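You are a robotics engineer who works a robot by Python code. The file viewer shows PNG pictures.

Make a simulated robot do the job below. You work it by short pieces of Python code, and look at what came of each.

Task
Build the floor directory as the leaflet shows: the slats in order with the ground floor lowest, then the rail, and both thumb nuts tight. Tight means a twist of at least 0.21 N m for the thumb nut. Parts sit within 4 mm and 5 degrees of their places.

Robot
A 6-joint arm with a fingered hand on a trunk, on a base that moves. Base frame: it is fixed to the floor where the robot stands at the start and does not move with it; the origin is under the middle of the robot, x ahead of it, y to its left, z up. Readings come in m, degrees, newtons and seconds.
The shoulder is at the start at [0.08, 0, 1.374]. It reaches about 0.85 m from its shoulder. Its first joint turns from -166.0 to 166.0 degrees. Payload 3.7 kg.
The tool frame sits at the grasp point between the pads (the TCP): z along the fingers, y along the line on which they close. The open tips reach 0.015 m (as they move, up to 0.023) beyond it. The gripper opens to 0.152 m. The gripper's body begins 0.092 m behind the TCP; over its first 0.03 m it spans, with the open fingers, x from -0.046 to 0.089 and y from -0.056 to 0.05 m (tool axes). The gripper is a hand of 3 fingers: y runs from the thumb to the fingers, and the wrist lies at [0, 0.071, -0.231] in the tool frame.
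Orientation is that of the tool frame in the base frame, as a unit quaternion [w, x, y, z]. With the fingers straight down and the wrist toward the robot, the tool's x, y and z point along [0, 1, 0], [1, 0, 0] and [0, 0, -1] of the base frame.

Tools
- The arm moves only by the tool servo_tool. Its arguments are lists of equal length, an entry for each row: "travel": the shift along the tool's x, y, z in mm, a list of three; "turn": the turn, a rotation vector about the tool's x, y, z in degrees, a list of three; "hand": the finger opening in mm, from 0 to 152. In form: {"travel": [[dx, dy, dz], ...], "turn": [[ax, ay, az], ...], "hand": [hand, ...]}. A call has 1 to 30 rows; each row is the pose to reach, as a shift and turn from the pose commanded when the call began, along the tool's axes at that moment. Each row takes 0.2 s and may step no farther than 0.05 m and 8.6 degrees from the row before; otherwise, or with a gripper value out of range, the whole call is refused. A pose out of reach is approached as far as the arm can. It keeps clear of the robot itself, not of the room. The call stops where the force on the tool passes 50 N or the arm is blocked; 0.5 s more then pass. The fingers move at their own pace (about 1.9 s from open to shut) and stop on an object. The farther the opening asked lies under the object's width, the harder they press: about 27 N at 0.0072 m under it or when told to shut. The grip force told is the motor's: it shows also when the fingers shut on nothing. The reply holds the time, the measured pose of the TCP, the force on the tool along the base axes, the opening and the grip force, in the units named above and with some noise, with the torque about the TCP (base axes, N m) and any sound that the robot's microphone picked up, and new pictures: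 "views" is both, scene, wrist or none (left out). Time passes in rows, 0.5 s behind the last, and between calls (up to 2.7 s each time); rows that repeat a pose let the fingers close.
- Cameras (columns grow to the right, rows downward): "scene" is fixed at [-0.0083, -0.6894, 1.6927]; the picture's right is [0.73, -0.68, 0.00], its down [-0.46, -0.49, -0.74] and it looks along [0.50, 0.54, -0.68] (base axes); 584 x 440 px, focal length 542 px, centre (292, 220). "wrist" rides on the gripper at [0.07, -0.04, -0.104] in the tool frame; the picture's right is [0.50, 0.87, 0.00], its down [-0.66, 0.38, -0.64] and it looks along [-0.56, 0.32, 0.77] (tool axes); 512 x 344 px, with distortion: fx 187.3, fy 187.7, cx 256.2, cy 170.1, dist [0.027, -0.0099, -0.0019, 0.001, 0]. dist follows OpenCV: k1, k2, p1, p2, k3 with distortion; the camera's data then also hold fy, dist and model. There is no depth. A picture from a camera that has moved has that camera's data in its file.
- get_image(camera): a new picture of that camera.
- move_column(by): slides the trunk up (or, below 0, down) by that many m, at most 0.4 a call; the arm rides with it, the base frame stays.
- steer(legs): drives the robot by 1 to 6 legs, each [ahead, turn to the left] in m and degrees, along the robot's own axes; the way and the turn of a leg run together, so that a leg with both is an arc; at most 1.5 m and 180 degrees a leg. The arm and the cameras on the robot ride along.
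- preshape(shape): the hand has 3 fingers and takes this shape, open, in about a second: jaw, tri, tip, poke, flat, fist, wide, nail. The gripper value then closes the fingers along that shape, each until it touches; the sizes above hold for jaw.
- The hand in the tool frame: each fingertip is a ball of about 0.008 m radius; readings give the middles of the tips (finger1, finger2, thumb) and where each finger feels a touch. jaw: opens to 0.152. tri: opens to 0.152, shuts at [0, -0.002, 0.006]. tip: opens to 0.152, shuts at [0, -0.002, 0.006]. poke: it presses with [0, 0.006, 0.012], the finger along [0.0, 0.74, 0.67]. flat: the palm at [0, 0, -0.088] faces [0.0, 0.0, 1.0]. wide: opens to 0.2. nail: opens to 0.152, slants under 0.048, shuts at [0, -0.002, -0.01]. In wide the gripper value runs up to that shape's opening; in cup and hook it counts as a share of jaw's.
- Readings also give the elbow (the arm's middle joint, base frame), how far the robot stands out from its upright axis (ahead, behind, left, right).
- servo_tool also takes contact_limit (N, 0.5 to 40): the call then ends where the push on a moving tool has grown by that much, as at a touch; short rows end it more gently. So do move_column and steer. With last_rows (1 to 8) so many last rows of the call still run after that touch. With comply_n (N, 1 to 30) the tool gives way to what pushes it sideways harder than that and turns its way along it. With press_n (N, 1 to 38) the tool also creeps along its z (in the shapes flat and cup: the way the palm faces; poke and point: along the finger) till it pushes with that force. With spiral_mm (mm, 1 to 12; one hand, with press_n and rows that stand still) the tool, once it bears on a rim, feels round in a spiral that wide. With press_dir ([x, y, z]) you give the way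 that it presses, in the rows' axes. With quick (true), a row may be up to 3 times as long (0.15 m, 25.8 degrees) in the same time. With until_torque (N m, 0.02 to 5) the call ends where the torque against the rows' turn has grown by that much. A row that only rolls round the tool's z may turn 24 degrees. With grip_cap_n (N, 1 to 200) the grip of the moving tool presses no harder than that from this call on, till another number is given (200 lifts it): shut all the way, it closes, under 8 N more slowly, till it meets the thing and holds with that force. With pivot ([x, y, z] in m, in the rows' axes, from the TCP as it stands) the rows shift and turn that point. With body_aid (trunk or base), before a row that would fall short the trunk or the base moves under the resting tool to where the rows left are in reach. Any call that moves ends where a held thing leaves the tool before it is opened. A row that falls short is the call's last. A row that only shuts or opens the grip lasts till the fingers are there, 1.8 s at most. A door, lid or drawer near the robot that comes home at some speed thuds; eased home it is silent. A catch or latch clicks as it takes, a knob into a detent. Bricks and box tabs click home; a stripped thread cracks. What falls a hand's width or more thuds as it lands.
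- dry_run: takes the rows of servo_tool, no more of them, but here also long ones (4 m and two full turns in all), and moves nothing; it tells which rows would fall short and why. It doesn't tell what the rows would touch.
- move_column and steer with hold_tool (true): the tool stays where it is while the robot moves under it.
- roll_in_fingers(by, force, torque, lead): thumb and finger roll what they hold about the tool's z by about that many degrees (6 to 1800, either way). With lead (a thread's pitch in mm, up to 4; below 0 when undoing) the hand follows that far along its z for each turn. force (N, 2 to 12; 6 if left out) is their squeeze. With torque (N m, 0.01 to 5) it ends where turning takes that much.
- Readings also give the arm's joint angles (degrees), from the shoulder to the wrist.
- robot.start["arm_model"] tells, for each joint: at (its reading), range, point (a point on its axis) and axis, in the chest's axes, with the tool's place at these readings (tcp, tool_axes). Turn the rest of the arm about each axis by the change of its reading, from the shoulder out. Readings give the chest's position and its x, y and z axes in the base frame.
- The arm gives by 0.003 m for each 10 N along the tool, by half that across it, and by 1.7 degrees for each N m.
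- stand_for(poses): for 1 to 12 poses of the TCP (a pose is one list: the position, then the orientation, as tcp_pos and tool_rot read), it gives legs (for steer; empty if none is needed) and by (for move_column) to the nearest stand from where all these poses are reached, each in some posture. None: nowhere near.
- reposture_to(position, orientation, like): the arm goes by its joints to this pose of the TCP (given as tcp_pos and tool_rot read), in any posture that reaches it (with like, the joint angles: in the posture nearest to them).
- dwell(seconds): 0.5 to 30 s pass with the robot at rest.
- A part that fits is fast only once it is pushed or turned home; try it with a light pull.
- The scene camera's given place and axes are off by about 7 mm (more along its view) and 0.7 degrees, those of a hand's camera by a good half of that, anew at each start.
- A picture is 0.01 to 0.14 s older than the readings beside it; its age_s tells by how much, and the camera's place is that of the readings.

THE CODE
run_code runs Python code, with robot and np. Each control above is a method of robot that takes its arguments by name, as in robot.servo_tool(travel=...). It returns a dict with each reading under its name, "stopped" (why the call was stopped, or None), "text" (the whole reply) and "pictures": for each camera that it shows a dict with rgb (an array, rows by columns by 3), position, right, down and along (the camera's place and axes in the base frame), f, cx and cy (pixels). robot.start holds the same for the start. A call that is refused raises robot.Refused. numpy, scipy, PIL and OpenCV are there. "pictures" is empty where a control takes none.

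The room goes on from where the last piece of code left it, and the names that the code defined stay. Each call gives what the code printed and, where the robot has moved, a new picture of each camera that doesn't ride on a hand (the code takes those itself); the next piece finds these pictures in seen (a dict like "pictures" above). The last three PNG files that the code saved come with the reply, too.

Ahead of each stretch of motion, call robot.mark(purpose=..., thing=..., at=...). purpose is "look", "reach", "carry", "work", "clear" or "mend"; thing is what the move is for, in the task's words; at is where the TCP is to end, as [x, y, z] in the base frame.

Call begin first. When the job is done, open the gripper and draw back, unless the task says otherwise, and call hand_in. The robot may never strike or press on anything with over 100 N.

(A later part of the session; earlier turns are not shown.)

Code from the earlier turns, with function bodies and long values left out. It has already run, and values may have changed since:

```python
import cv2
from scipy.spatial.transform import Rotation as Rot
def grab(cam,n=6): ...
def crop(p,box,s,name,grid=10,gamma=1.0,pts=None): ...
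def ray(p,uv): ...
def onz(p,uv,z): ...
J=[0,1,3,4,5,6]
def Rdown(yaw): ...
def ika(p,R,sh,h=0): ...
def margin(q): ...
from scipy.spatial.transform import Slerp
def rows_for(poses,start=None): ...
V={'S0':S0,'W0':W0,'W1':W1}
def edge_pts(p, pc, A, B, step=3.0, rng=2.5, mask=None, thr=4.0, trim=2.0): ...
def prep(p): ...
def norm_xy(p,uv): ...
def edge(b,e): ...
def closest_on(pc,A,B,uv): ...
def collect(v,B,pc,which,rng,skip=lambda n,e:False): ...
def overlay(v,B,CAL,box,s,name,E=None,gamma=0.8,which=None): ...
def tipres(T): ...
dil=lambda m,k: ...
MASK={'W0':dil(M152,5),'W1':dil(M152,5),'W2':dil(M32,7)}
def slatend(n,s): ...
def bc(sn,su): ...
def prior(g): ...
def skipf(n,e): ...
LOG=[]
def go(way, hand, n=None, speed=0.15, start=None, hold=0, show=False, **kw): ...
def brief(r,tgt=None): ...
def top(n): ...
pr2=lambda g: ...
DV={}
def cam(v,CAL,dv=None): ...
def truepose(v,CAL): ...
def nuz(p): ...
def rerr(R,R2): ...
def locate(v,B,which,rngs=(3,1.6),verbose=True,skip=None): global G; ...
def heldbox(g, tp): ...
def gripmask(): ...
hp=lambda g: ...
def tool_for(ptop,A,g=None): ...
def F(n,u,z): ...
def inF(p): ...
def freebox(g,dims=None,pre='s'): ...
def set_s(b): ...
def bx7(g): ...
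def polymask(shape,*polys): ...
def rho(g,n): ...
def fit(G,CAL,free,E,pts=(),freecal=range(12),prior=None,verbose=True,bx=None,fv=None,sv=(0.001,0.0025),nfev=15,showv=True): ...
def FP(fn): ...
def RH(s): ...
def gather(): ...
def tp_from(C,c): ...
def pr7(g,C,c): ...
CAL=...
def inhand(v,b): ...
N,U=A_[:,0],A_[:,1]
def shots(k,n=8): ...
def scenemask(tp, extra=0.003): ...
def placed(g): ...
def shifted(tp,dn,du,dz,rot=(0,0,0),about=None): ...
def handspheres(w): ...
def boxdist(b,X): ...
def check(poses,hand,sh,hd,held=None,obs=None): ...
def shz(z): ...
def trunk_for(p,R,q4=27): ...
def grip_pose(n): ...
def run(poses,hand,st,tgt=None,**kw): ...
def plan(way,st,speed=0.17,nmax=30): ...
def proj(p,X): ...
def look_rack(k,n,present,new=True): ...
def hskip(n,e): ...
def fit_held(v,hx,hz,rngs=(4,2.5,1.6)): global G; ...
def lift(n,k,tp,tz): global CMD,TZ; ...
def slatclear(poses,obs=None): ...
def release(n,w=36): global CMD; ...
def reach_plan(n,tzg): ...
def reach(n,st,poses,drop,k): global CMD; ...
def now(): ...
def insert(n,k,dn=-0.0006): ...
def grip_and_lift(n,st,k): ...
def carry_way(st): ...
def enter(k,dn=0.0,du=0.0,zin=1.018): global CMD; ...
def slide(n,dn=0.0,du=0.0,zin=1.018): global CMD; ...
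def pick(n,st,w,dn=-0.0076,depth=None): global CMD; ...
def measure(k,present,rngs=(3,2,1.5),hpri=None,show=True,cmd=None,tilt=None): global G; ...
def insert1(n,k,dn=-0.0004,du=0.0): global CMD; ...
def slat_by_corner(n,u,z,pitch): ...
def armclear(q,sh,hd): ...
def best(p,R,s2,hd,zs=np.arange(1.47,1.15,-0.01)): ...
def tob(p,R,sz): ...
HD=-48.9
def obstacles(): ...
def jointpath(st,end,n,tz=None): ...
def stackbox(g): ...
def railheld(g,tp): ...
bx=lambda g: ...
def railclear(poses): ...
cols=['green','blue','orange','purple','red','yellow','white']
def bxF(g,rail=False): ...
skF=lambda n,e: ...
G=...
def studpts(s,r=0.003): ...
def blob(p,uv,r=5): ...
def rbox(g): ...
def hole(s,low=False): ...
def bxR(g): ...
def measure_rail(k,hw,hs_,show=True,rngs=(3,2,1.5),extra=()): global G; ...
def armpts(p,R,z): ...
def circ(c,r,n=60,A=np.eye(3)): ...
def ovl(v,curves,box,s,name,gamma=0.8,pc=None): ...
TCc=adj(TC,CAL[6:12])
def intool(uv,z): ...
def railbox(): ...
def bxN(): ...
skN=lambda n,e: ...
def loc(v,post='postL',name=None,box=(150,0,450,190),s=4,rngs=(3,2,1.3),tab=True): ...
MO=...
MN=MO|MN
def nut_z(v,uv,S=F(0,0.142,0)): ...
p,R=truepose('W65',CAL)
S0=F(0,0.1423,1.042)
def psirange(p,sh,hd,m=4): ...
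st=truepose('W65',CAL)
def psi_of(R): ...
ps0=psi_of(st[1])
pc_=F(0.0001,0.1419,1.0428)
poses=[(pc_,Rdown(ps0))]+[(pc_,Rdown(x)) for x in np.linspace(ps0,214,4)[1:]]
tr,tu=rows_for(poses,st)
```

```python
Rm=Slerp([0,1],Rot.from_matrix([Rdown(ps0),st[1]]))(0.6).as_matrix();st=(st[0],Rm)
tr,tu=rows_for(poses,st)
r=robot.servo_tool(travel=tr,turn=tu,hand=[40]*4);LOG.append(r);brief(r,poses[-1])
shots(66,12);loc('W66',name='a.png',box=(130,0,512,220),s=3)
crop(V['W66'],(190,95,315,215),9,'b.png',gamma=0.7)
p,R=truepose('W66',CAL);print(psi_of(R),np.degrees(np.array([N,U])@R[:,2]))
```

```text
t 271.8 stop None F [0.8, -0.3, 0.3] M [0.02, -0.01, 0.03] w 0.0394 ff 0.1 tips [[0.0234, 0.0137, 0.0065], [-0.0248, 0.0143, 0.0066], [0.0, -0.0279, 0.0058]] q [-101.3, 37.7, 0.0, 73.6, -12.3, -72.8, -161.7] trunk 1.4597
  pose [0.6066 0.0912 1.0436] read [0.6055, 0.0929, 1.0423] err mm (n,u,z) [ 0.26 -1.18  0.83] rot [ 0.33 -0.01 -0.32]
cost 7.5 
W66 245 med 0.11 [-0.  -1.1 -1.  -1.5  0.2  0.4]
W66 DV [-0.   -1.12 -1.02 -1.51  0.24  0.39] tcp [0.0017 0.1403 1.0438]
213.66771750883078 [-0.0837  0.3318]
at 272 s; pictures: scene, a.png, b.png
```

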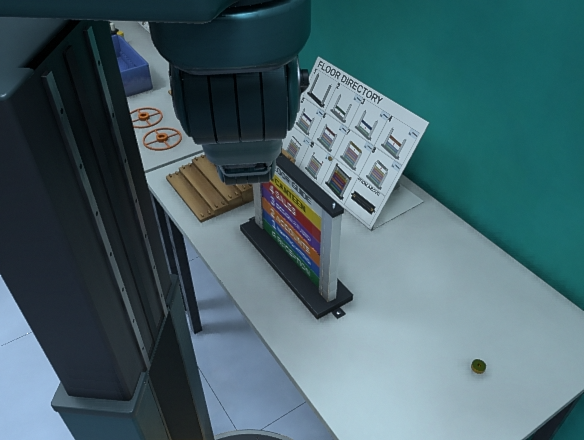

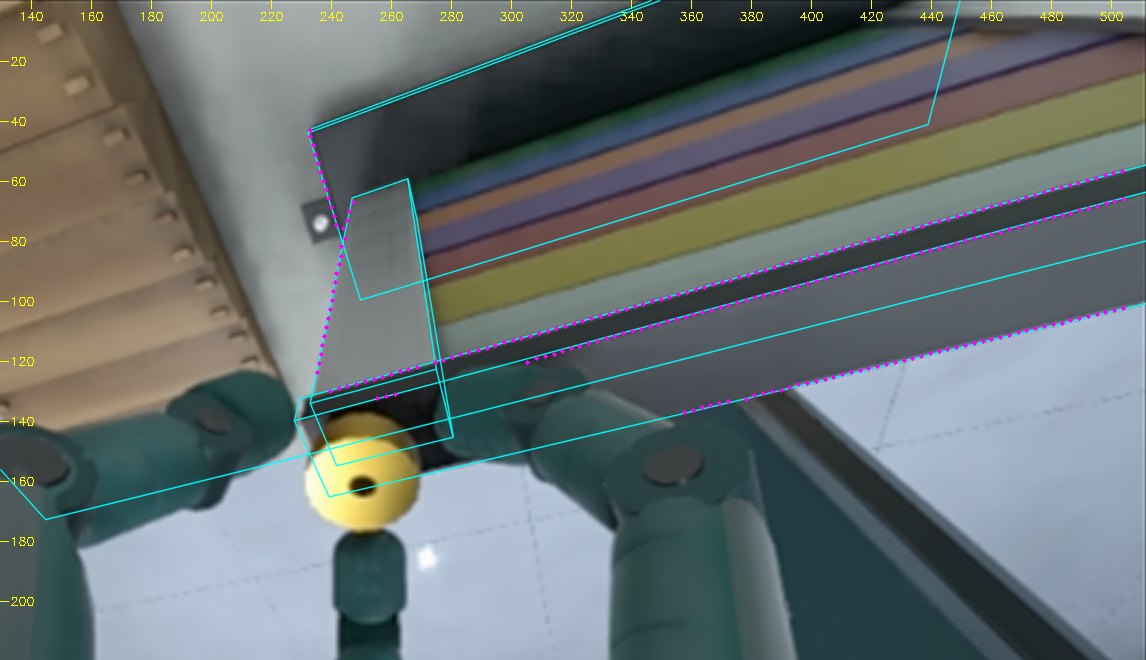

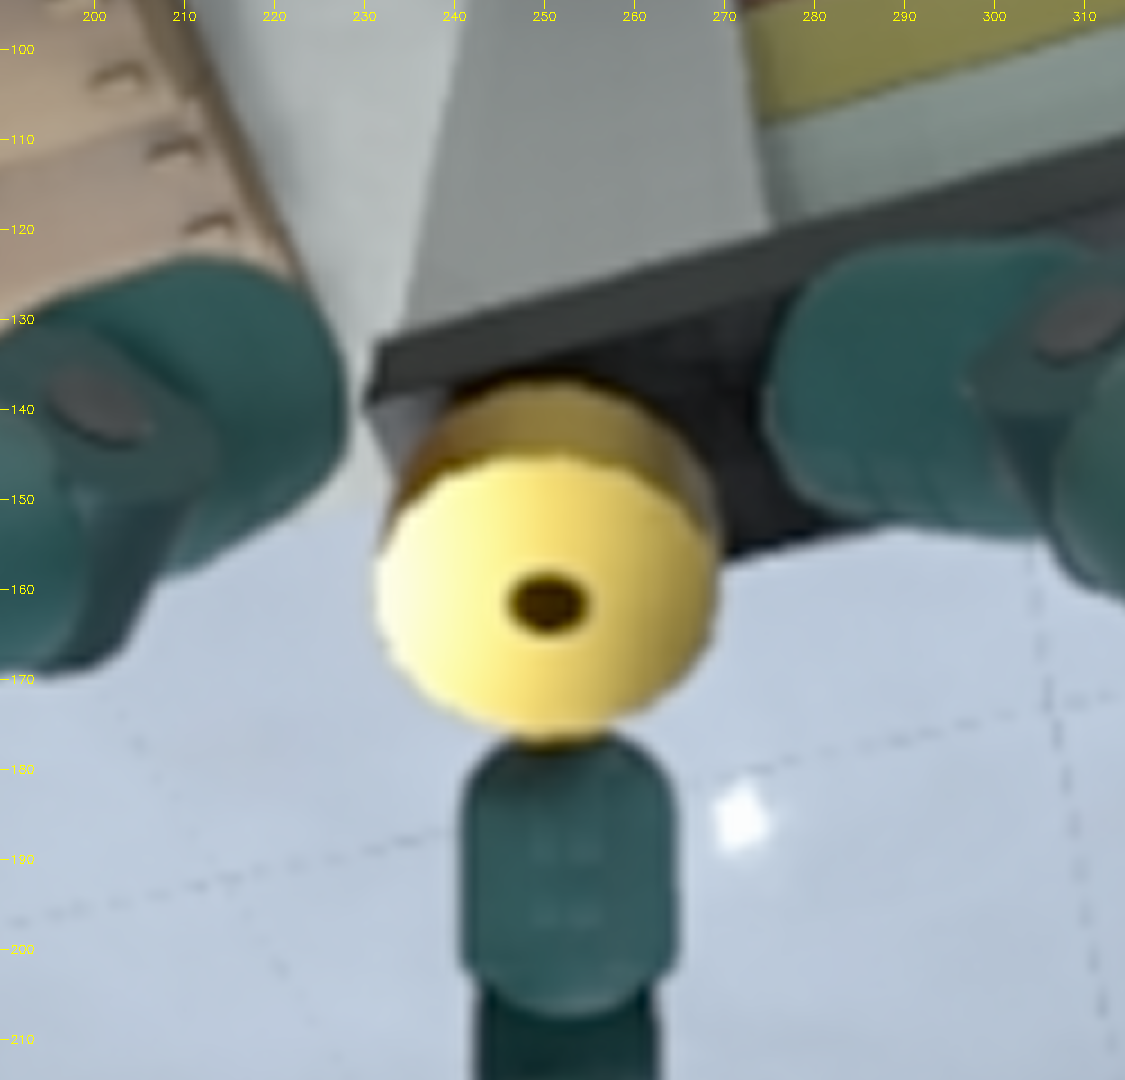

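```python
def holepx(v,uv=(251,161)):
    a=V[v]['rgb'].mean(2);x0,y0=int(uv[0]),int(uv[1]);w=cv2.GaussianBlur(a.astype(np.float32),(0,0),2)[y0-7:y0+8,x0-7:x0+8]
    iy,ix=np.unravel_index(w.argmin(),w.shape);cx,cy=x0-7+ix,y0-7+iy
    for it in range(3):
        yy,xx=np.mgrid[int(cy)-8:int(cy)+9,int(cx)-9:int(cx)+10];ww=a[yy,xx];rr=np.hypot((xx-cx)/4.7,(yy-cy)/3.9)
        ring=(rr>1.35)&(rr<1.9);Aq=np.stack([np.ones(xx.shape),xx-cx,yy-cy,(xx-cx)**2],-1)
        bg=Aq@np.linalg.lstsq(Aq[ring],ww[ring],rcond=None)[0];dark=np.median(ww[rr<0.5])
        d=np.clip((bg-ww)/(bg-dark),0,1)*(rr<1.35);d=np.clip((d-0.25)/0.5,0,1)
        cx,cy=(d*xx).sum()/d.sum(),(d*yy).sum()/d.sum()
    return np.array([cx,cy])
print(holepx('W66'),nut_z('W66',holepx('W66')))
def say(r):
    known=('clock','tcp_pos','tool_rot','ft_force','moment','gripper_width','finger_force','shape','fingertips','joint angles','elbow','trunk travel','robot x','stands out','chest','joints allow')
    R=Rot.from_quat(np.roll(r['tool_rot'],-1)).as_matrix()
    print('t',r['clock'],'at',inF(np.array(r['tcp_pos'])).round(4),'psi %.1f'%psi_of(R),'F',r['ft_force'],'M',r['moment'],'w',r['gripper_width'],'ff',r['finger_force'],'|',' | '.join(l for l in r['text'].split('\n') if not l.startswith(known)))
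    return psi_of(R)
def fwd(ang=72,dz=1.0,cap=9,tq=0.12,n=3,shift=(0,0)):
    tr=[[shift[0],shift[1],dz]]*(n+2);tu=[[0,0,0]]*2+[[0,0,ang*(i+1)/n] for i in range(n)]
    r=robot.servo_tool(travel=tr,turn=tu,hand=[0]*(n+2),grip_cap_n=cap,until_torque=tq);LOG.append(r);say(r);return r
def back(ang=72,dz=-0.7,n=3,w=38):
    tr=[[0,0,0]]+[[0,0,dz]]*n;tu=[[0,0,0]]+[[0,0,-ang*(i+1)/n] for i in range(n)]
    try:r=robot.servo_tool(travel=tr,turn=tu,hand=[w]*(n+1))
    except robot.Refused as e:
        print('refused',e);r=robot.servo_tool(travel=[[0,0,dz]]*(n+1),turn=tu,hand=[w]*(n+1))
    LOG.append(r);say(r);return r
r=fwd()
```

```text
[250.4654 161.6691] [0.     0.1421 1.0408]
t 274.1 at [-0.0014  0.1417  1.0409] psi 141.6 F [1.2, 1.6, 0.9] M [-0.03, -0.01, 0.04] w 0.023 ff 5.9 | touch: [[0.0106, 0.0065, 0.0057], [-0.0118, 0.0058, 0.0055], [-0.001, -0.0137, 0.006]]
at 274 s; pictures: scene
```

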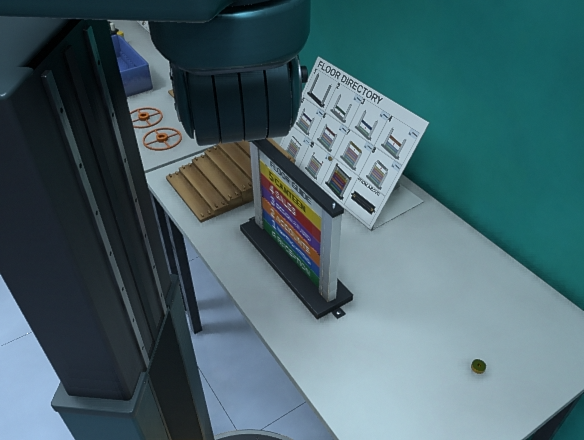

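```python
K=67
def meas(post='postL',S=F(0,0.142,0)):
    global K
    v='W%d'%K;V[v]=prep(grab('wrist',10));K+=1
    import io,contextlib
    with contextlib.redirect_stdout(io.StringIO()):loc(v,post)
    h=holepx(v);X=nut_z(v,h,S);p,R=truepose(v,CAL)
    print('  ',v,'hole',h.round(2),'nut top',X.round(5),'tcp',inF(p).round(4));return X,inF(p)
r=back();meas()
for i in range(2):
    r=fwd()
    if r['stopped']:break
    r=back();meas()
crop(V['W%d'%(K-1)],(190,95,315,215),9,'b.png',gamma=0.7)
```

```text
t 276.2 at [-0.0008  0.1417  1.0432] psi 213.9 F [-0.1, 0.7, -0.5] M [0.02, -0.03, 0.01] w 0.0383 ff 0.0 | 
   W67 hole [251.08 161.91] nut top [0.0001 0.1422 1.0408] tcp [0.0018 0.1409 1.0436]
t 278.2 at [-0.0009  0.1417  1.0422] psi 141.5 F [1.4, -0.5, 0.5] M [-0.02, -0.05, 0.03] w 0.0229 ff 6.2 | touch: [[0.0107, 0.0052, 0.0056], [-0.0126, 0.0079, 0.006], [0.0009, -0.0134, 0.0053]]
t 280.3 at [-0.0008  0.1405  1.0437] psi 213.9 F [-0.5, 0.4, -0.5] M [0.01, -0.01, -0.01] w 0.0384 ff 0.0 | 
   W68 hole [250.56 160.66] nut top [0.0001 0.1421 1.0404] tcp [0.0015 0.1404 1.0445]
t 282.6 at [-0.0012  0.1419  1.041 ] psi 141.6 F [2.2, 0.9, 0.5] M [0.0, -0.03, 0.05] w 0.0222 ff 9.4 | touch: [[0.0111, 0.0081, 0.0063], [-0.0106, 0.007, 0.0055], [-0.0009, -0.0138, 0.0063]]
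t 284.9 at [-0.0021  0.1408  1.0417] psi 214.2 F [0.3, -0.1, 0.3] M [0.03, 0.03, 0.01] w 0.0381 ff 0.1 | 
   W69 hole [251.47 161.52] nut top [0.0001 0.1423 1.0427] tcp [0.0002 0.1418 1.0437]
at 285 s; pictures: scene, b.png
```

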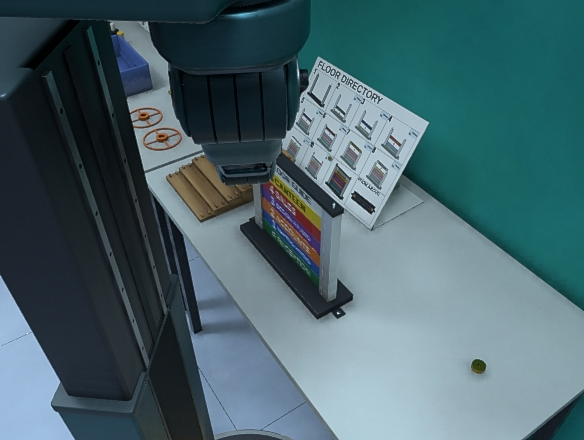

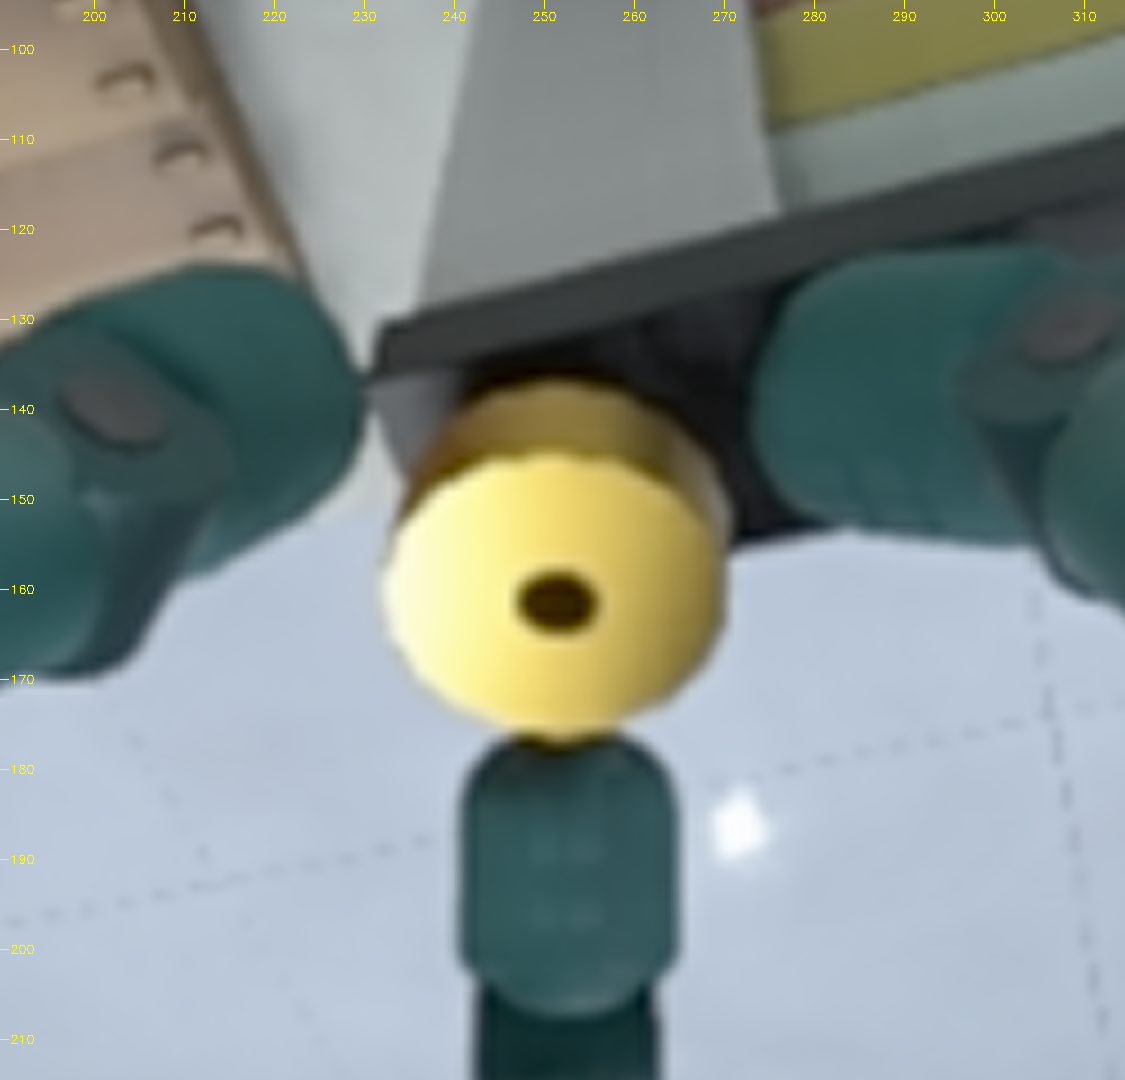

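```python
import io,contextlib
def loc2(v,post='postL',name=None,box=(200,20,512,180),s=4):
    MASK[v]=MN;B=bxN();DV.pop(v,None);pc=cam(v,CAL);sg=1 if inF(pc['position'])[0]>0 else -1
    sk=lambda n,e:(n.startswith('post') and e[0]!=2) or (n in cols and not(e[0]==1 and e[2]==-1 and e[1]==sg))
    wh=['base',post,'white','yellow','red','purple','orange']
    with contextlib.redirect_stdout(io.StringIO()):E=locate(v,B,wh,rngs=(3,2,1.3),skip=sk)
    if name:overlay(v,{n:B[n] for n in wh+['rail2']},CAL,np.array(box),s,name,E)
    # rail offset in n
    pc=cam(v,CAL);Er=collect(v,B,pc,['rail2'],2.5,lambda n,e:e[0]!=1);offs=[]
    for _,n,e,uv,xy in Er:
        a,b=edge(B[n],e);X=np.array([inF(onz(pc,q,a[2])) for q in uv]);m=np.abs(X[:,1])>0.06
        if m.sum()>3:offs.append(round(float(np.median(X[m,0])-inF(a)[0])*1000,2))
    return offs
for k in (66,67,68,69):
    v='W%d'%k;o=loc2(v,name='a.png' if k==66 else 'b.png');print(v,'rail n off',o,'nut top',nut_z(v,holepx(v)).round(5),'tcp',inF(truepose(v,CAL)[0]),(DV[v]*1000).round(1))
```

```text
W66 rail n off [-0.93, -0.98] nut top [0.0001 0.1422 1.0418] tcp [0.0007 0.1408 1.0435] [-0.2 -0.3 -0.1  0.5  0.7  0.2]
W67 rail n off [-1.31, -1.36] nut top [0.0001 0.1423 1.0423] tcp [0.0004 0.1415 1.043 ] [ 0.4 -0.9 -0.5  1.9  2.9  1.9]
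W68 rail n off [-0.52, -0.56] nut top [0.0001 0.1422 1.0408] tcp [0.0008 0.1408 1.0438] [ 0.1 -0.2 -0.2  1.1 -0.1 -0.9]
W69 rail n off [0.36, 0.04] nut top [0.0001 0.1423 1.042 ] tcp [0.0007 0.1416 1.0435] [ 0.3 -1.1 -0.6  2.9  1.7  0.8]
at 285 s; pictures: a.png, b.png
```

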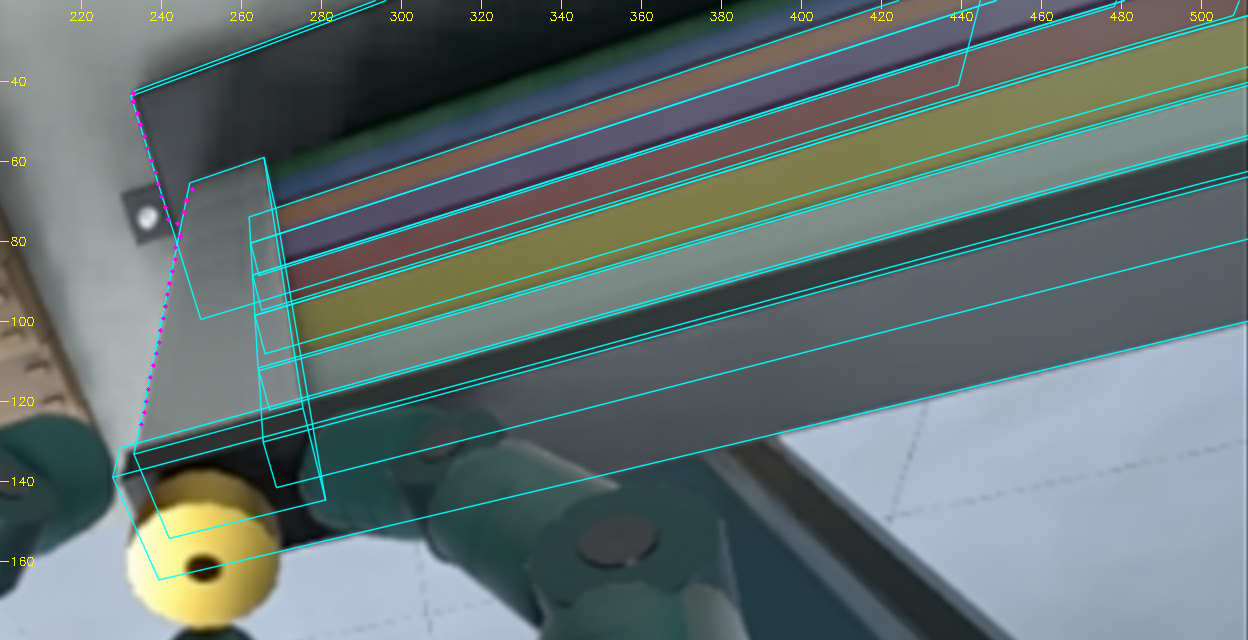

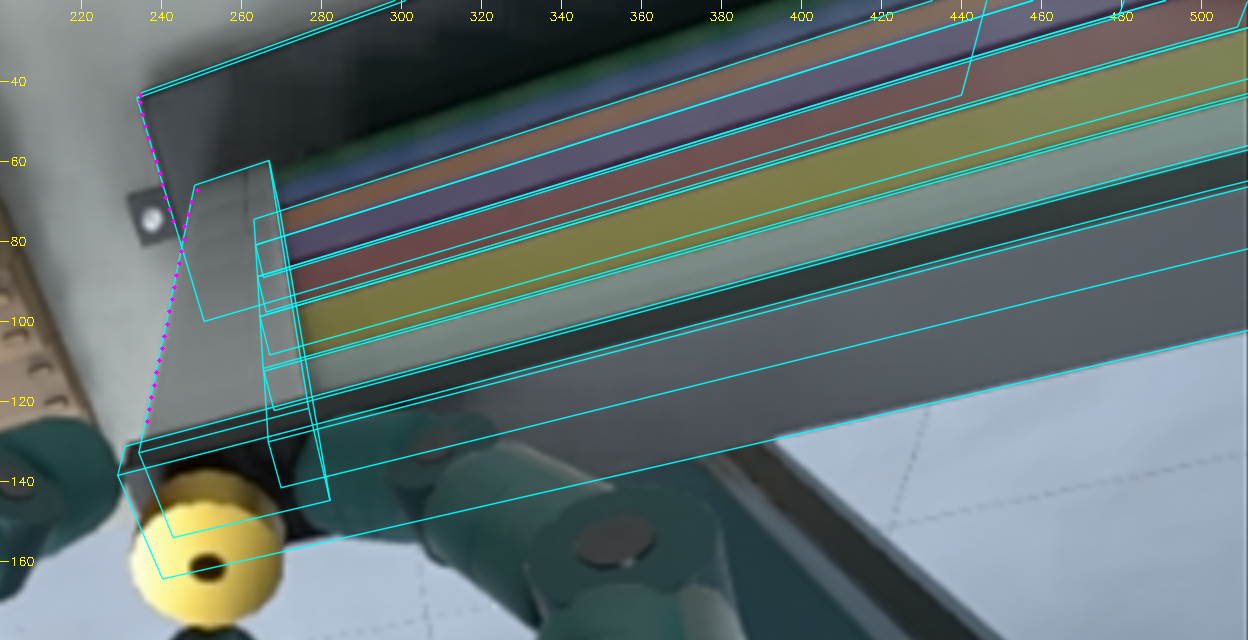

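```python
def loc2(v,post='postL',name=None,box=(200,20,512,180),s=4):
    MASK[v]=MN;B=bxN();DV.pop(v,None);pc=cam(v,CAL);sg=1 if inF(pc['position'])[0]>0 else -1
    sk=lambda n,e:(n.startswith('post') and e[0]!=2)
    for rg in (2.5,1.6,1.2):
        pc=cam(v,CAL);E=collect(v,B,pc,['base',post],rg,sk)
        for n in ('white','yellow','red','orange'):
            e=(1,sg,-1);a,b=edge(B[n],e);a,b=a+(b-a)*0.08,b+(a-b)*0.08
            uv=edge_pts(V[v],pc,a,b,rng=rg,mask=MN,step=3.0,trim=1.5)
            if len(uv):E.append((v,n,e,uv,norm_xy(pc,uv)))
        with contextlib.redirect_stdout(io.StringIO()):fit(G,CAL,[],E,freecal=[],verbose=False,bx=lambda g:B)
    if name:overlay(v,{n:B[n] for n in ['base',post,'rail2']},CAL,np.array(box),s,name,E)
    pc=cam(v,CAL);Er=collect(v,B,pc,['rail2'],2.5,lambda n,e:e[0]!=1);offs=[]
    for _,n,e,uv,xy in Er:
        a,b=edge(B[n],e);X=np.array([inF(onz(pc,q,a[2])) for q in uv]);m=np.abs(X[:,1])>0.03
        if m.sum()>3:offs.append(round(float(np.median(X[m,0])-inF(a)[0])*1000,2))
    return offs
print(edge(bxN()['white'],(1,1,-1)))
for k in (66,67,68,69):
    v='W%d'%k;o=loc2(v,name='a.png' if k==66 else 'b.png');print(v,'rail n off',o,'nut top',nut_z(v,holepx(v)).round(5),'tcp',inF(truepose(v,CAL)[0]),(DV[v]*1000).round(1))
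```

```text
(array([ 0.5649, -0.1752,  0.974 ]), array([0.6091, 0.0787, 0.974 ]))
W66 rail n off [-0.83, -1.14, -1.28] nut top [0.0001 0.1422 1.0425] tcp [0.0008 0.1407 1.0442] [-0.3  0.3 -0.7  1.2  1.3 -0.3]
W67 rail n off [-0.63, -1.18, -1.28] nut top [0.0001 0.1423 1.0422] tcp [0.0007 0.1414 1.0433] [ 0.5 -0.9 -0.9  1.8  2.   2.8]
W68 rail n off [-0.72, -1.1, -1.18] nut top [0.0001 0.1422 1.042 ] tcp [0.0006 0.1409 1.0447] [-0.1  0.6 -0.8  1.7  0.3 -0.6]
W69 rail n off [1.34, 0.89, 0.71] nut top [0.0002 0.1426 1.0398] tcp [0.0007 0.142  1.0412] [ 0.3 -3.6  1.1 -5.  -0.3  5.4]
at 285 s; pictures: a.png, b.png
```

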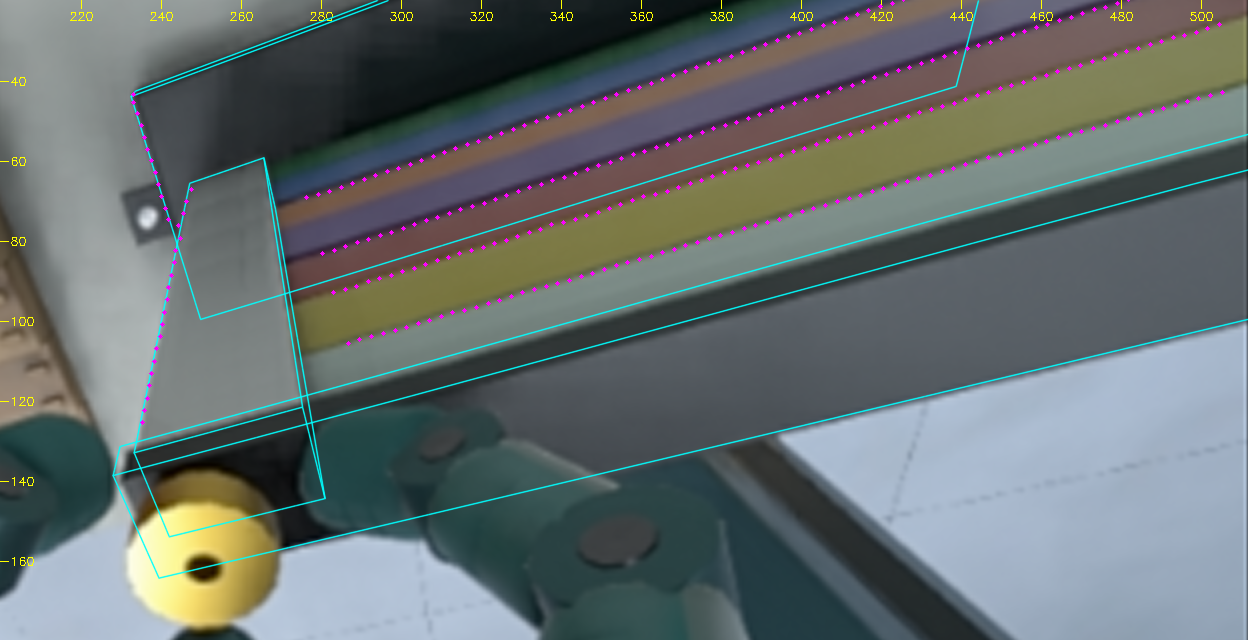

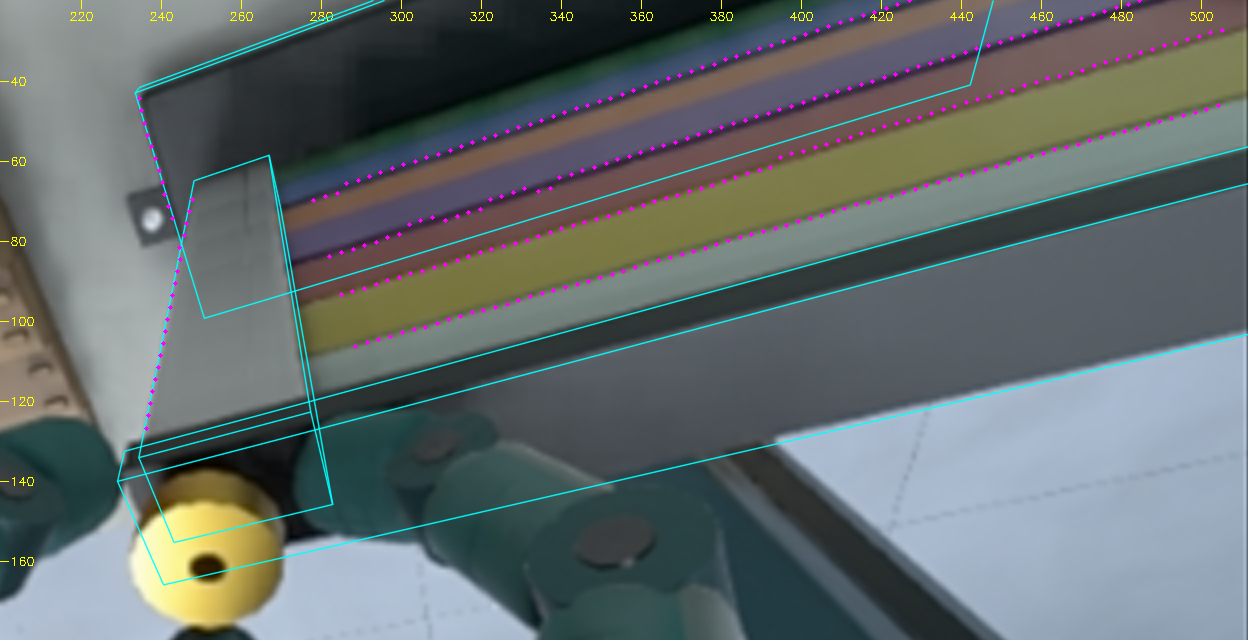

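```python
def loc2(v,post='postL',name=None,box=(200,0,512,180),s=4):
    MASK[v]=MN;B=bxN();DV.pop(v,None);pc=cam(v,CAL);sg=1 if inF(pc['position'])[0]>0 else -1
    sk=lambda n,e:(n.startswith('post') and e[0]!=2)
    for rg in (3,2,1.3):
        pc=cam(v,CAL);E=collect(v,B,pc,['base',post],rg,sk)
        for n,e in (('white',(1,sg,-1)),('yellow',(1,sg,-1)),('base',(1,sg,-1))):
            a,b=edge(B[n],e);a,b=a+(b-a)*0.08,b+(a-b)*0.08
            uv=edge_pts(V[v],pc,a,b,rng=rg,mask=MN,step=3.0,trim=1.5)
            if len(uv):E.append((v,n,e,uv,norm_xy(pc,uv)))
        with contextlib.redirect_stdout(io.StringIO()):fit(G,CAL,[],E,freecal=[],verbose=False,bx=lambda g:B)
    if name:overlay(v,{n:B[n] for n in ['base',post,'rail2']},CAL,np.array(box),s,name,E)
    pc=cam(v,CAL);Er=collect(v,B,pc,['rail2'],2.5,lambda n,e:e[0]!=1);offs=[]
    for _,n,e,uv,xy in Er:
        a,b=edge(B[n],e);X=np.array([inF(onz(pc,q,a[2])) for q in uv]);m=np.abs(X[:,1])>0.03
        if m.sum()>3:offs.append(round(float(np.median(X[m,0])-inF(a)[0])*1000,2))
    return offs
for k in (66,67,68,69):
    v='W%d'%k;o=loc2(v,name='a.png' if k==66 else 'b.png');print(v,'rail n off',o,'nut top',nut_z(v,holepx(v)).round(5),'tcp',inF(truepose(v,CAL)[0]),(DV[v]*1000).round(1))
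```

```text
W66 rail n off [-0.56, -1.03, -1.09] nut top [0.0001 0.1423 1.0421] tcp [0.0007 0.1409 1.0437] [-0.5 -0.3 -0.3 -1.1  2.  -0.4]
W67 rail n off [-0.39, -1.1, -1.15] nut top [0.0001 0.1424 1.0419] tcp [0.0005 0.1415 1.0428] [ 0.3 -1.4 -0.3 -0.2  2.8  2.4]
W68 rail n off [-0.5, -1.0, -1.03] nut top [0.0001 0.1424 1.0417] tcp [0.0005 0.1411 1.0442] [-0.3  0.1 -0.4 -0.3  1.3 -0.7]
W69 rail n off [0.67, 0.48, 0.27] nut top [0.0001 0.1423 1.0416] tcp [0.0008 0.1416 1.0433] [ 0.2 -1.6 -0.6  0.6  2.6  0.2]
at 285 s; pictures: a.png, b.png
```

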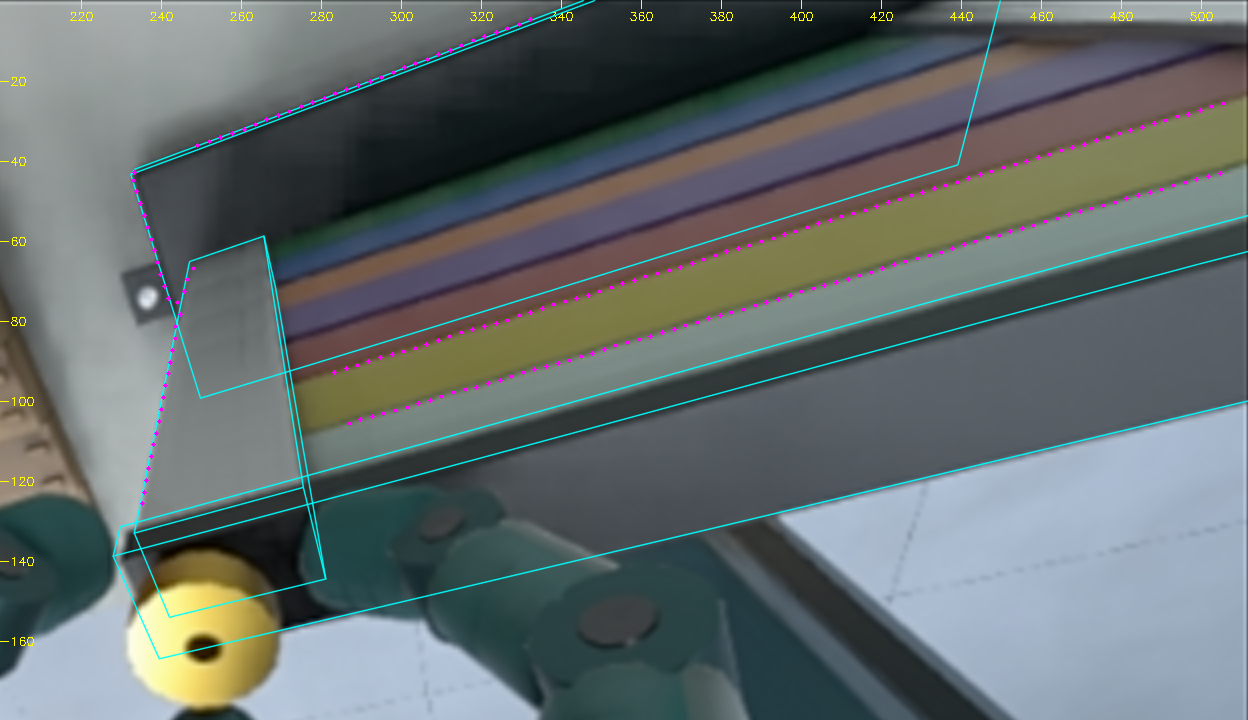

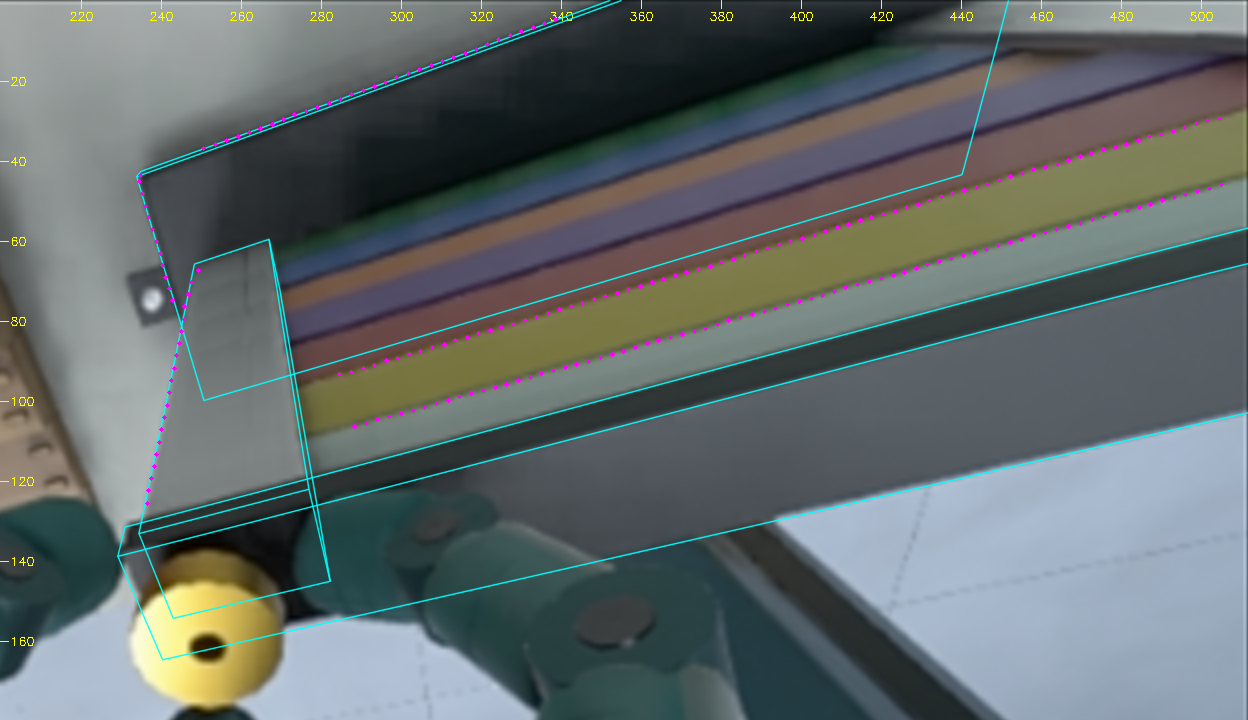

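```python
def meas(post='postL',S=F(0,0.1422,0)):
    global K
    v='W%d'%K;V[v]=prep(grab('wrist',10));K+=1
    o=loc2(v,post);h=holepx(v);X=nut_z(v,h,S);p,R=truepose(v,CAL)
    print('  ',v,'hole',h.round(2),'nut top',X.round(5),'tcp',inF(p).round(4),'rail',o);return X,inF(p)
def strokes(m=3,ang=72,n=3,dz=0.0,cap=9,w=38,shift=(0,0)):
    tr=[];tu=[];h=[]
    for k in range(m):
        t=[shift[0],shift[1],dz*(k+1)/m]
        tu+=[[0,0,0]]*2+[[0,0,ang*(i+1)/n] for i in range(n)]+[[0,0,ang]]+[[0,0,ang*(n-1-i)/n] for i in range(n)]
        h+=[0]*(n+2)+[w]*(n+1);tr+=[t]*(2*n+3)
    r=robot.servo_tool(travel=tr,turn=tu,hand=h,grip_cap_n=cap);LOG.append(r);say(r);return r
for j in range(2):
    r=strokes();meas()
    if r['stopped']:break
crop(V['W%d'%(K-1)],(190,95,315,215),9,'b.png',gamma=0.7)
```

```text
t 296.2 at [0.0002 0.1424 1.0426] psi 214.2 F [0.1, -0.8, 0.2] M [-0.02, 0.0, 0.03] w 0.0377 ff 0.1 | 
   W70 hole [251.59 162.17] nut top [0.0001 0.1424 1.041 ] tcp [0.0015 0.1416 1.0429] rail [0.7, 0.46, 0.24]
t 307.4 at [-0.001   0.1431  1.0423] psi 214.1 F [0.2, 0.5, 0.1] M [0.0, -0.02, -0.02] w 0.0369 ff 0.0 | 
   W71 hole [251.85 160.39] nut top [0.0001 0.1424 1.0407] tcp [0.0007 0.142  1.0435] rail [0.57, 0.46, 0.23]
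at 307 s; pictures: scene, b.png
```

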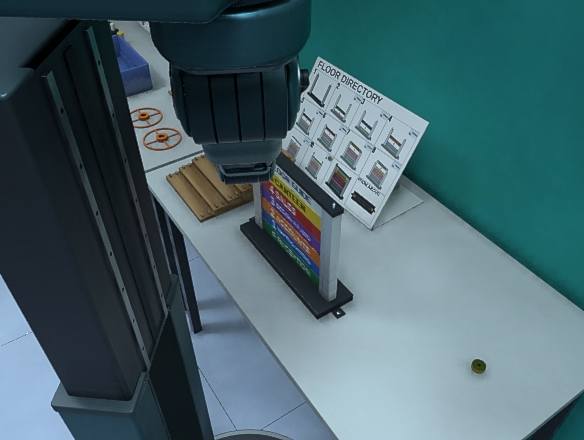

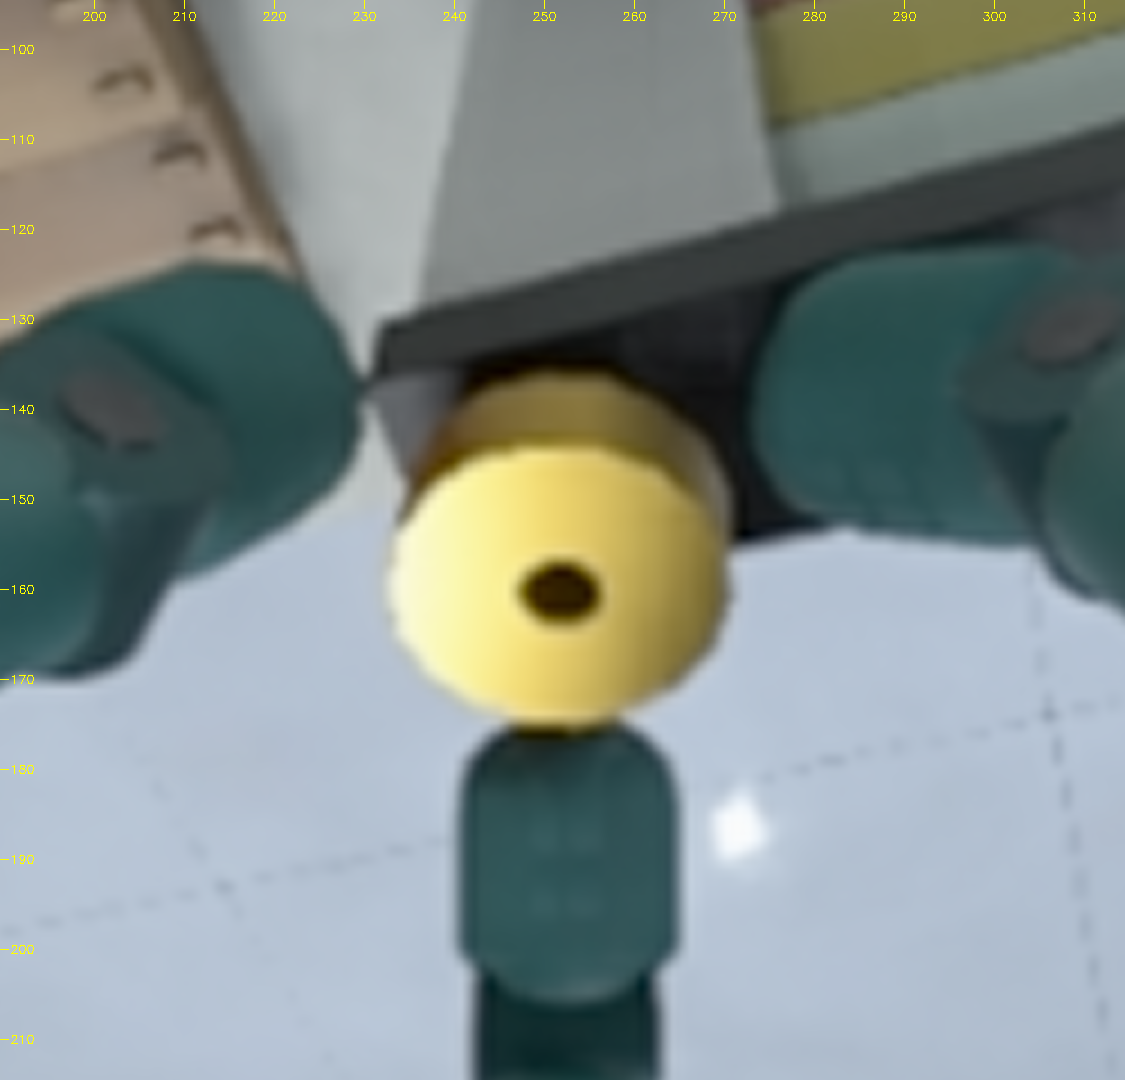

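```python
for j in range(6):
    r=fwd(dz=0.15,tq=0.1)
    if r['stopped']:break
    r=back(dz=0.0);meas()
```

```text
t 309.9 at [-0.001   0.1441  1.0412] psi 141.7 F [2.1, 4.0, -0.3] M [0.0, -0.02, 0.0] w 0.0231 ff 9.3 | touch: [[0.0134, 0.005, 0.005], [-0.0102, 0.005, 0.0062], [0.0004, -0.0143, 0.006]]
t 312.8 at [-0.0012  0.1418  1.0426] psi 213.9 F [-0.1, 0.4, -0.4] M [0.0, 0.0, 0.02] w 0.0382 ff 0.0 | 
   W72 hole [251.46 159.89] nut top [0.0001 0.1424 1.0401] tcp [0.0005 0.1417 1.0434] rail [0.77, 0.55, 0.33]
t 315.2 at [-0.0005  0.142   1.04  ] psi 141.4 F [2.6, 3.7, 0.4] M [0.02, -0.06, -0.04] w 0.0234 ff 7.4 | touch: [[0.0107, 0.007, 0.0054], [-0.0106, 0.0083, 0.0065], [0.0014, -0.0137, 0.0059]]
t 317.7 at [-0.0026  0.1424  1.0411] psi 214.2 F [0.7, 0.8, -0.9] M [-0.01, 0.01, 0.01] w 0.0373 ff 0.1 | 
   W73 hole [251.5  160.02] nut top [0.     0.1423 1.0399] tcp [0.0003 0.1417 1.0427] rail [0.8, 0.56, 0.32]
t 320.1 at [-0.0008  0.1419  1.0431] psi 141.6 F [1.4, 1.1, 0.0] M [-0.02, -0.04, 0.04] w 0.0231 ff 6.8 | touch: [[0.0119, 0.007, 0.0052], [-0.0102, 0.0057, 0.006], [-0.0013, -0.0145, 0.0069]]
t 322.3 at [-0.0008  0.1432  1.0428] psi 213.9 F [0.9, 0.0, 0.5] M [0.03, -0.01, 0.03] w 0.0371 ff 0.1 | 
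   W74 hole [253.37 159.37] nut top [0.     0.1423 1.0398] tcp [0.0008 0.1429 1.0438] rail [0.68, 0.5, 0.27]
t 324.2 at [-0.0008  0.1425  1.0421] psi 141.5 F [0.4, 1.7, -0.1] M [-0.04, -0.02, 0.02] w 0.0226 ff 6.2 | touch: [[0.0116, 0.0063, 0.0062], [-0.0127, 0.0068, 0.0059], [0.0008, -0.0142, 0.0055]]
t 326.4 at [-0.0018  0.142   1.0429] psi 214.1 F [-0.9, 0.4, -0.5] M [-0.04, -0.02, -0.01] w 0.0384 ff 0.0 | 
   W75 hole [251.02 160.13] nut top [0.0001 0.1424 1.0396] tcp [0.0005 0.1414 1.0428] rail [1.39, 0.83, 0.77]
t 329.6 at [-0.0014  0.1414  1.0429] psi 141.8 F [-2.1, -2.1, 0.6] M [0.0, 0.0, 0.02] w 0.0244 ff 6.5 | touch: [[0.0097, 0.0076, 0.0065], [-0.0108, 0.0071, 0.0056], [-0.0025, -0.0143, 0.0058]]
t 332.5 at [-0.0023  0.1406  1.0413] psi 213.8 F [0.2, -0.1, -0.4] M [0.0, -0.03, 0.01] w 0.0384 ff 0.1 | 
   W76 hole [250.44 161.07] nut top [0.     0.1423 1.0392] tcp [0.001  0.1407 1.0421] rail [1.35, 0.94, 0.84]
t 334.6 at [-0.0027  0.1417  1.0405] psi 141.8 F [-0.7, 0.4, -0.5] M [-0.02, 0.01, 0.03] w 0.025 ff 8.9 | touch: [[0.0108, 0.0054, 0.0049], [-0.0127, 0.0053, 0.0058], [0.0, -0.0137, 0.006]]
t 336.8 at [0.0025 0.1399 1.0423] psi 213.5 F [0.9, 0.3, 0.3] M [0.04, 0.04, 0.05] w 0.0389 ff 0.0 | 
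   W77 hole [250.97 161.93] nut top [0.     0.1422 1.039 ] tcp [0.0031 0.1403 1.0436] rail [1.39, 0.99, 0.9]
at 337 s; pictures: scene
```

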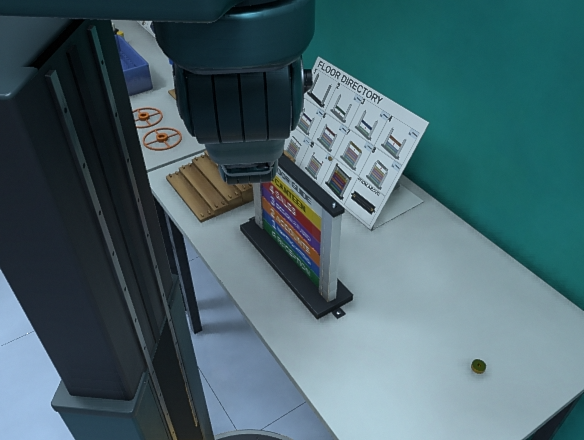

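```python
for r in LOG[-14:]:print(r['clock'],r['robot x, y, heading'],r['chest position'],r['joint angles'])
print(LOG[-1]['text'])
crop(V['W77'],(190,95,315,215),9,'b.png',gamma=0.7)
```

```text
296.2 [0.191, -0.2795, -48.7] [0.1926, -0.2792, 1.4599] [-101.4, 37.7, 0.0, 73.3, -12.3, -72.4, -162.2]
307.4 [0.191, -0.2795, -48.7] [0.1921, -0.2789, 1.4599] [-101.5, 37.8, 0.0, 73.3, -12.4, -72.5, -162.0]
309.9 [0.1911, -0.2795, -48.7] [0.1925, -0.2786, 1.4598] [-106.3, 54.9, 0.0, 38.6, -39.9, -95.8, -87.6]
312.8 [0.191, -0.2794, -48.7] [0.1915, -0.2792, 1.4604] [-101.6, 37.7, 0.0, 73.4, -12.6, -72.6, -161.8]
315.2 [0.1911, -0.2795, -48.7] [0.1928, -0.2782, 1.4608] [-106.3, 55.0, 0.0, 38.2, -40.0, -95.7, -87.2]
317.7 [0.1911, -0.2795, -48.7] [0.1931, -0.2791, 1.4614] [-101.5, 37.6, 0.0, 73.5, -12.5, -72.4, -162.0]
320.1 [0.1911, -0.2795, -48.7] [0.1926, -0.2774, 1.4605] [-106.3, 54.8, 0.0, 38.6, -40.0, -95.9, -87.3]
322.3 [0.1911, -0.2795, -48.7] [0.1933, -0.2791, 1.4593] [-101.5, 37.8, 0.0, 73.2, -12.5, -72.4, -161.7]
324.2 [0.1911, -0.2795, -48.7] [0.1932, -0.2771, 1.459] [-106.3, 54.6, 0.0, 39.1, -40.0, -96.1, -87.5]
326.4 [0.1911, -0.2795, -48.7] [0.1925, -0.2791, 1.4597] [-101.5, 37.7, 0.0, 73.4, -12.5, -72.5, -161.9]
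329.6 [0.1911, -0.2795, -48.7] [0.1916, -0.2801, 1.4604] [-106.3, 55.3, 0.0, 37.6, -40.0, -95.4, -87.3]
332.5 [0.1911, -0.2795, -48.7] [0.1922, -0.2778, 1.4603] [-101.2, 37.5, 0.0, 73.5, -12.2, -72.4, -161.8]
334.6 [0.191, -0.2794, -48.7] [0.1936, -0.2775, 1.4603] [-106.4, 54.7, 0.0, 38.7, -40.2, -95.8, -87.5]
336.8 [0.1911, -0.2795, -48.7] [0.196, -0.2808, 1.46] [-101.3, 37.8, 0.0, 73.4, -12.4, -72.5, -161.7]
clock: 336.8
tcp_pos: [0.6086, 0.09, 1.0423]
tool_rot: [-0.004, 0.881, -0.473, -0.002]
ft_force: [0.9, 0.3, 0.3]
moment: [0.04, 0.04, 0.05]
gripper_width: 0.0389
finger_force: 0.0
shape: tip
fingertips: [[0.0238, 0.0138, 0.0057], [-0.0243, 0.0143, 0.0058], [-0.0003, -0.0273, 0.0062]]
joint angles: [-101.3, 37.8, 0.0, 73.4, -12.4, -72.5, -161.7]
elbow: [0.3879, -0.1532, 1.2112]
joints allow a turn about the tool's z of: [80.0, -10.0]
trunk travel left (down, up): [-0.82, 0.02]
robot x, y, heading: [0.1911, -0.2795, -48.7]
stands out: [0.268, 0.268, 0.629, 0.304]
chest position: [0.196, -0.2808, 1.46]
chest axes: [[0.6557, -0.755, -0.003], [0.755, 0.6557, -0.0017], [0.0032, -0.0012, 1.0]]
at 337 s; pictures: b.png
```

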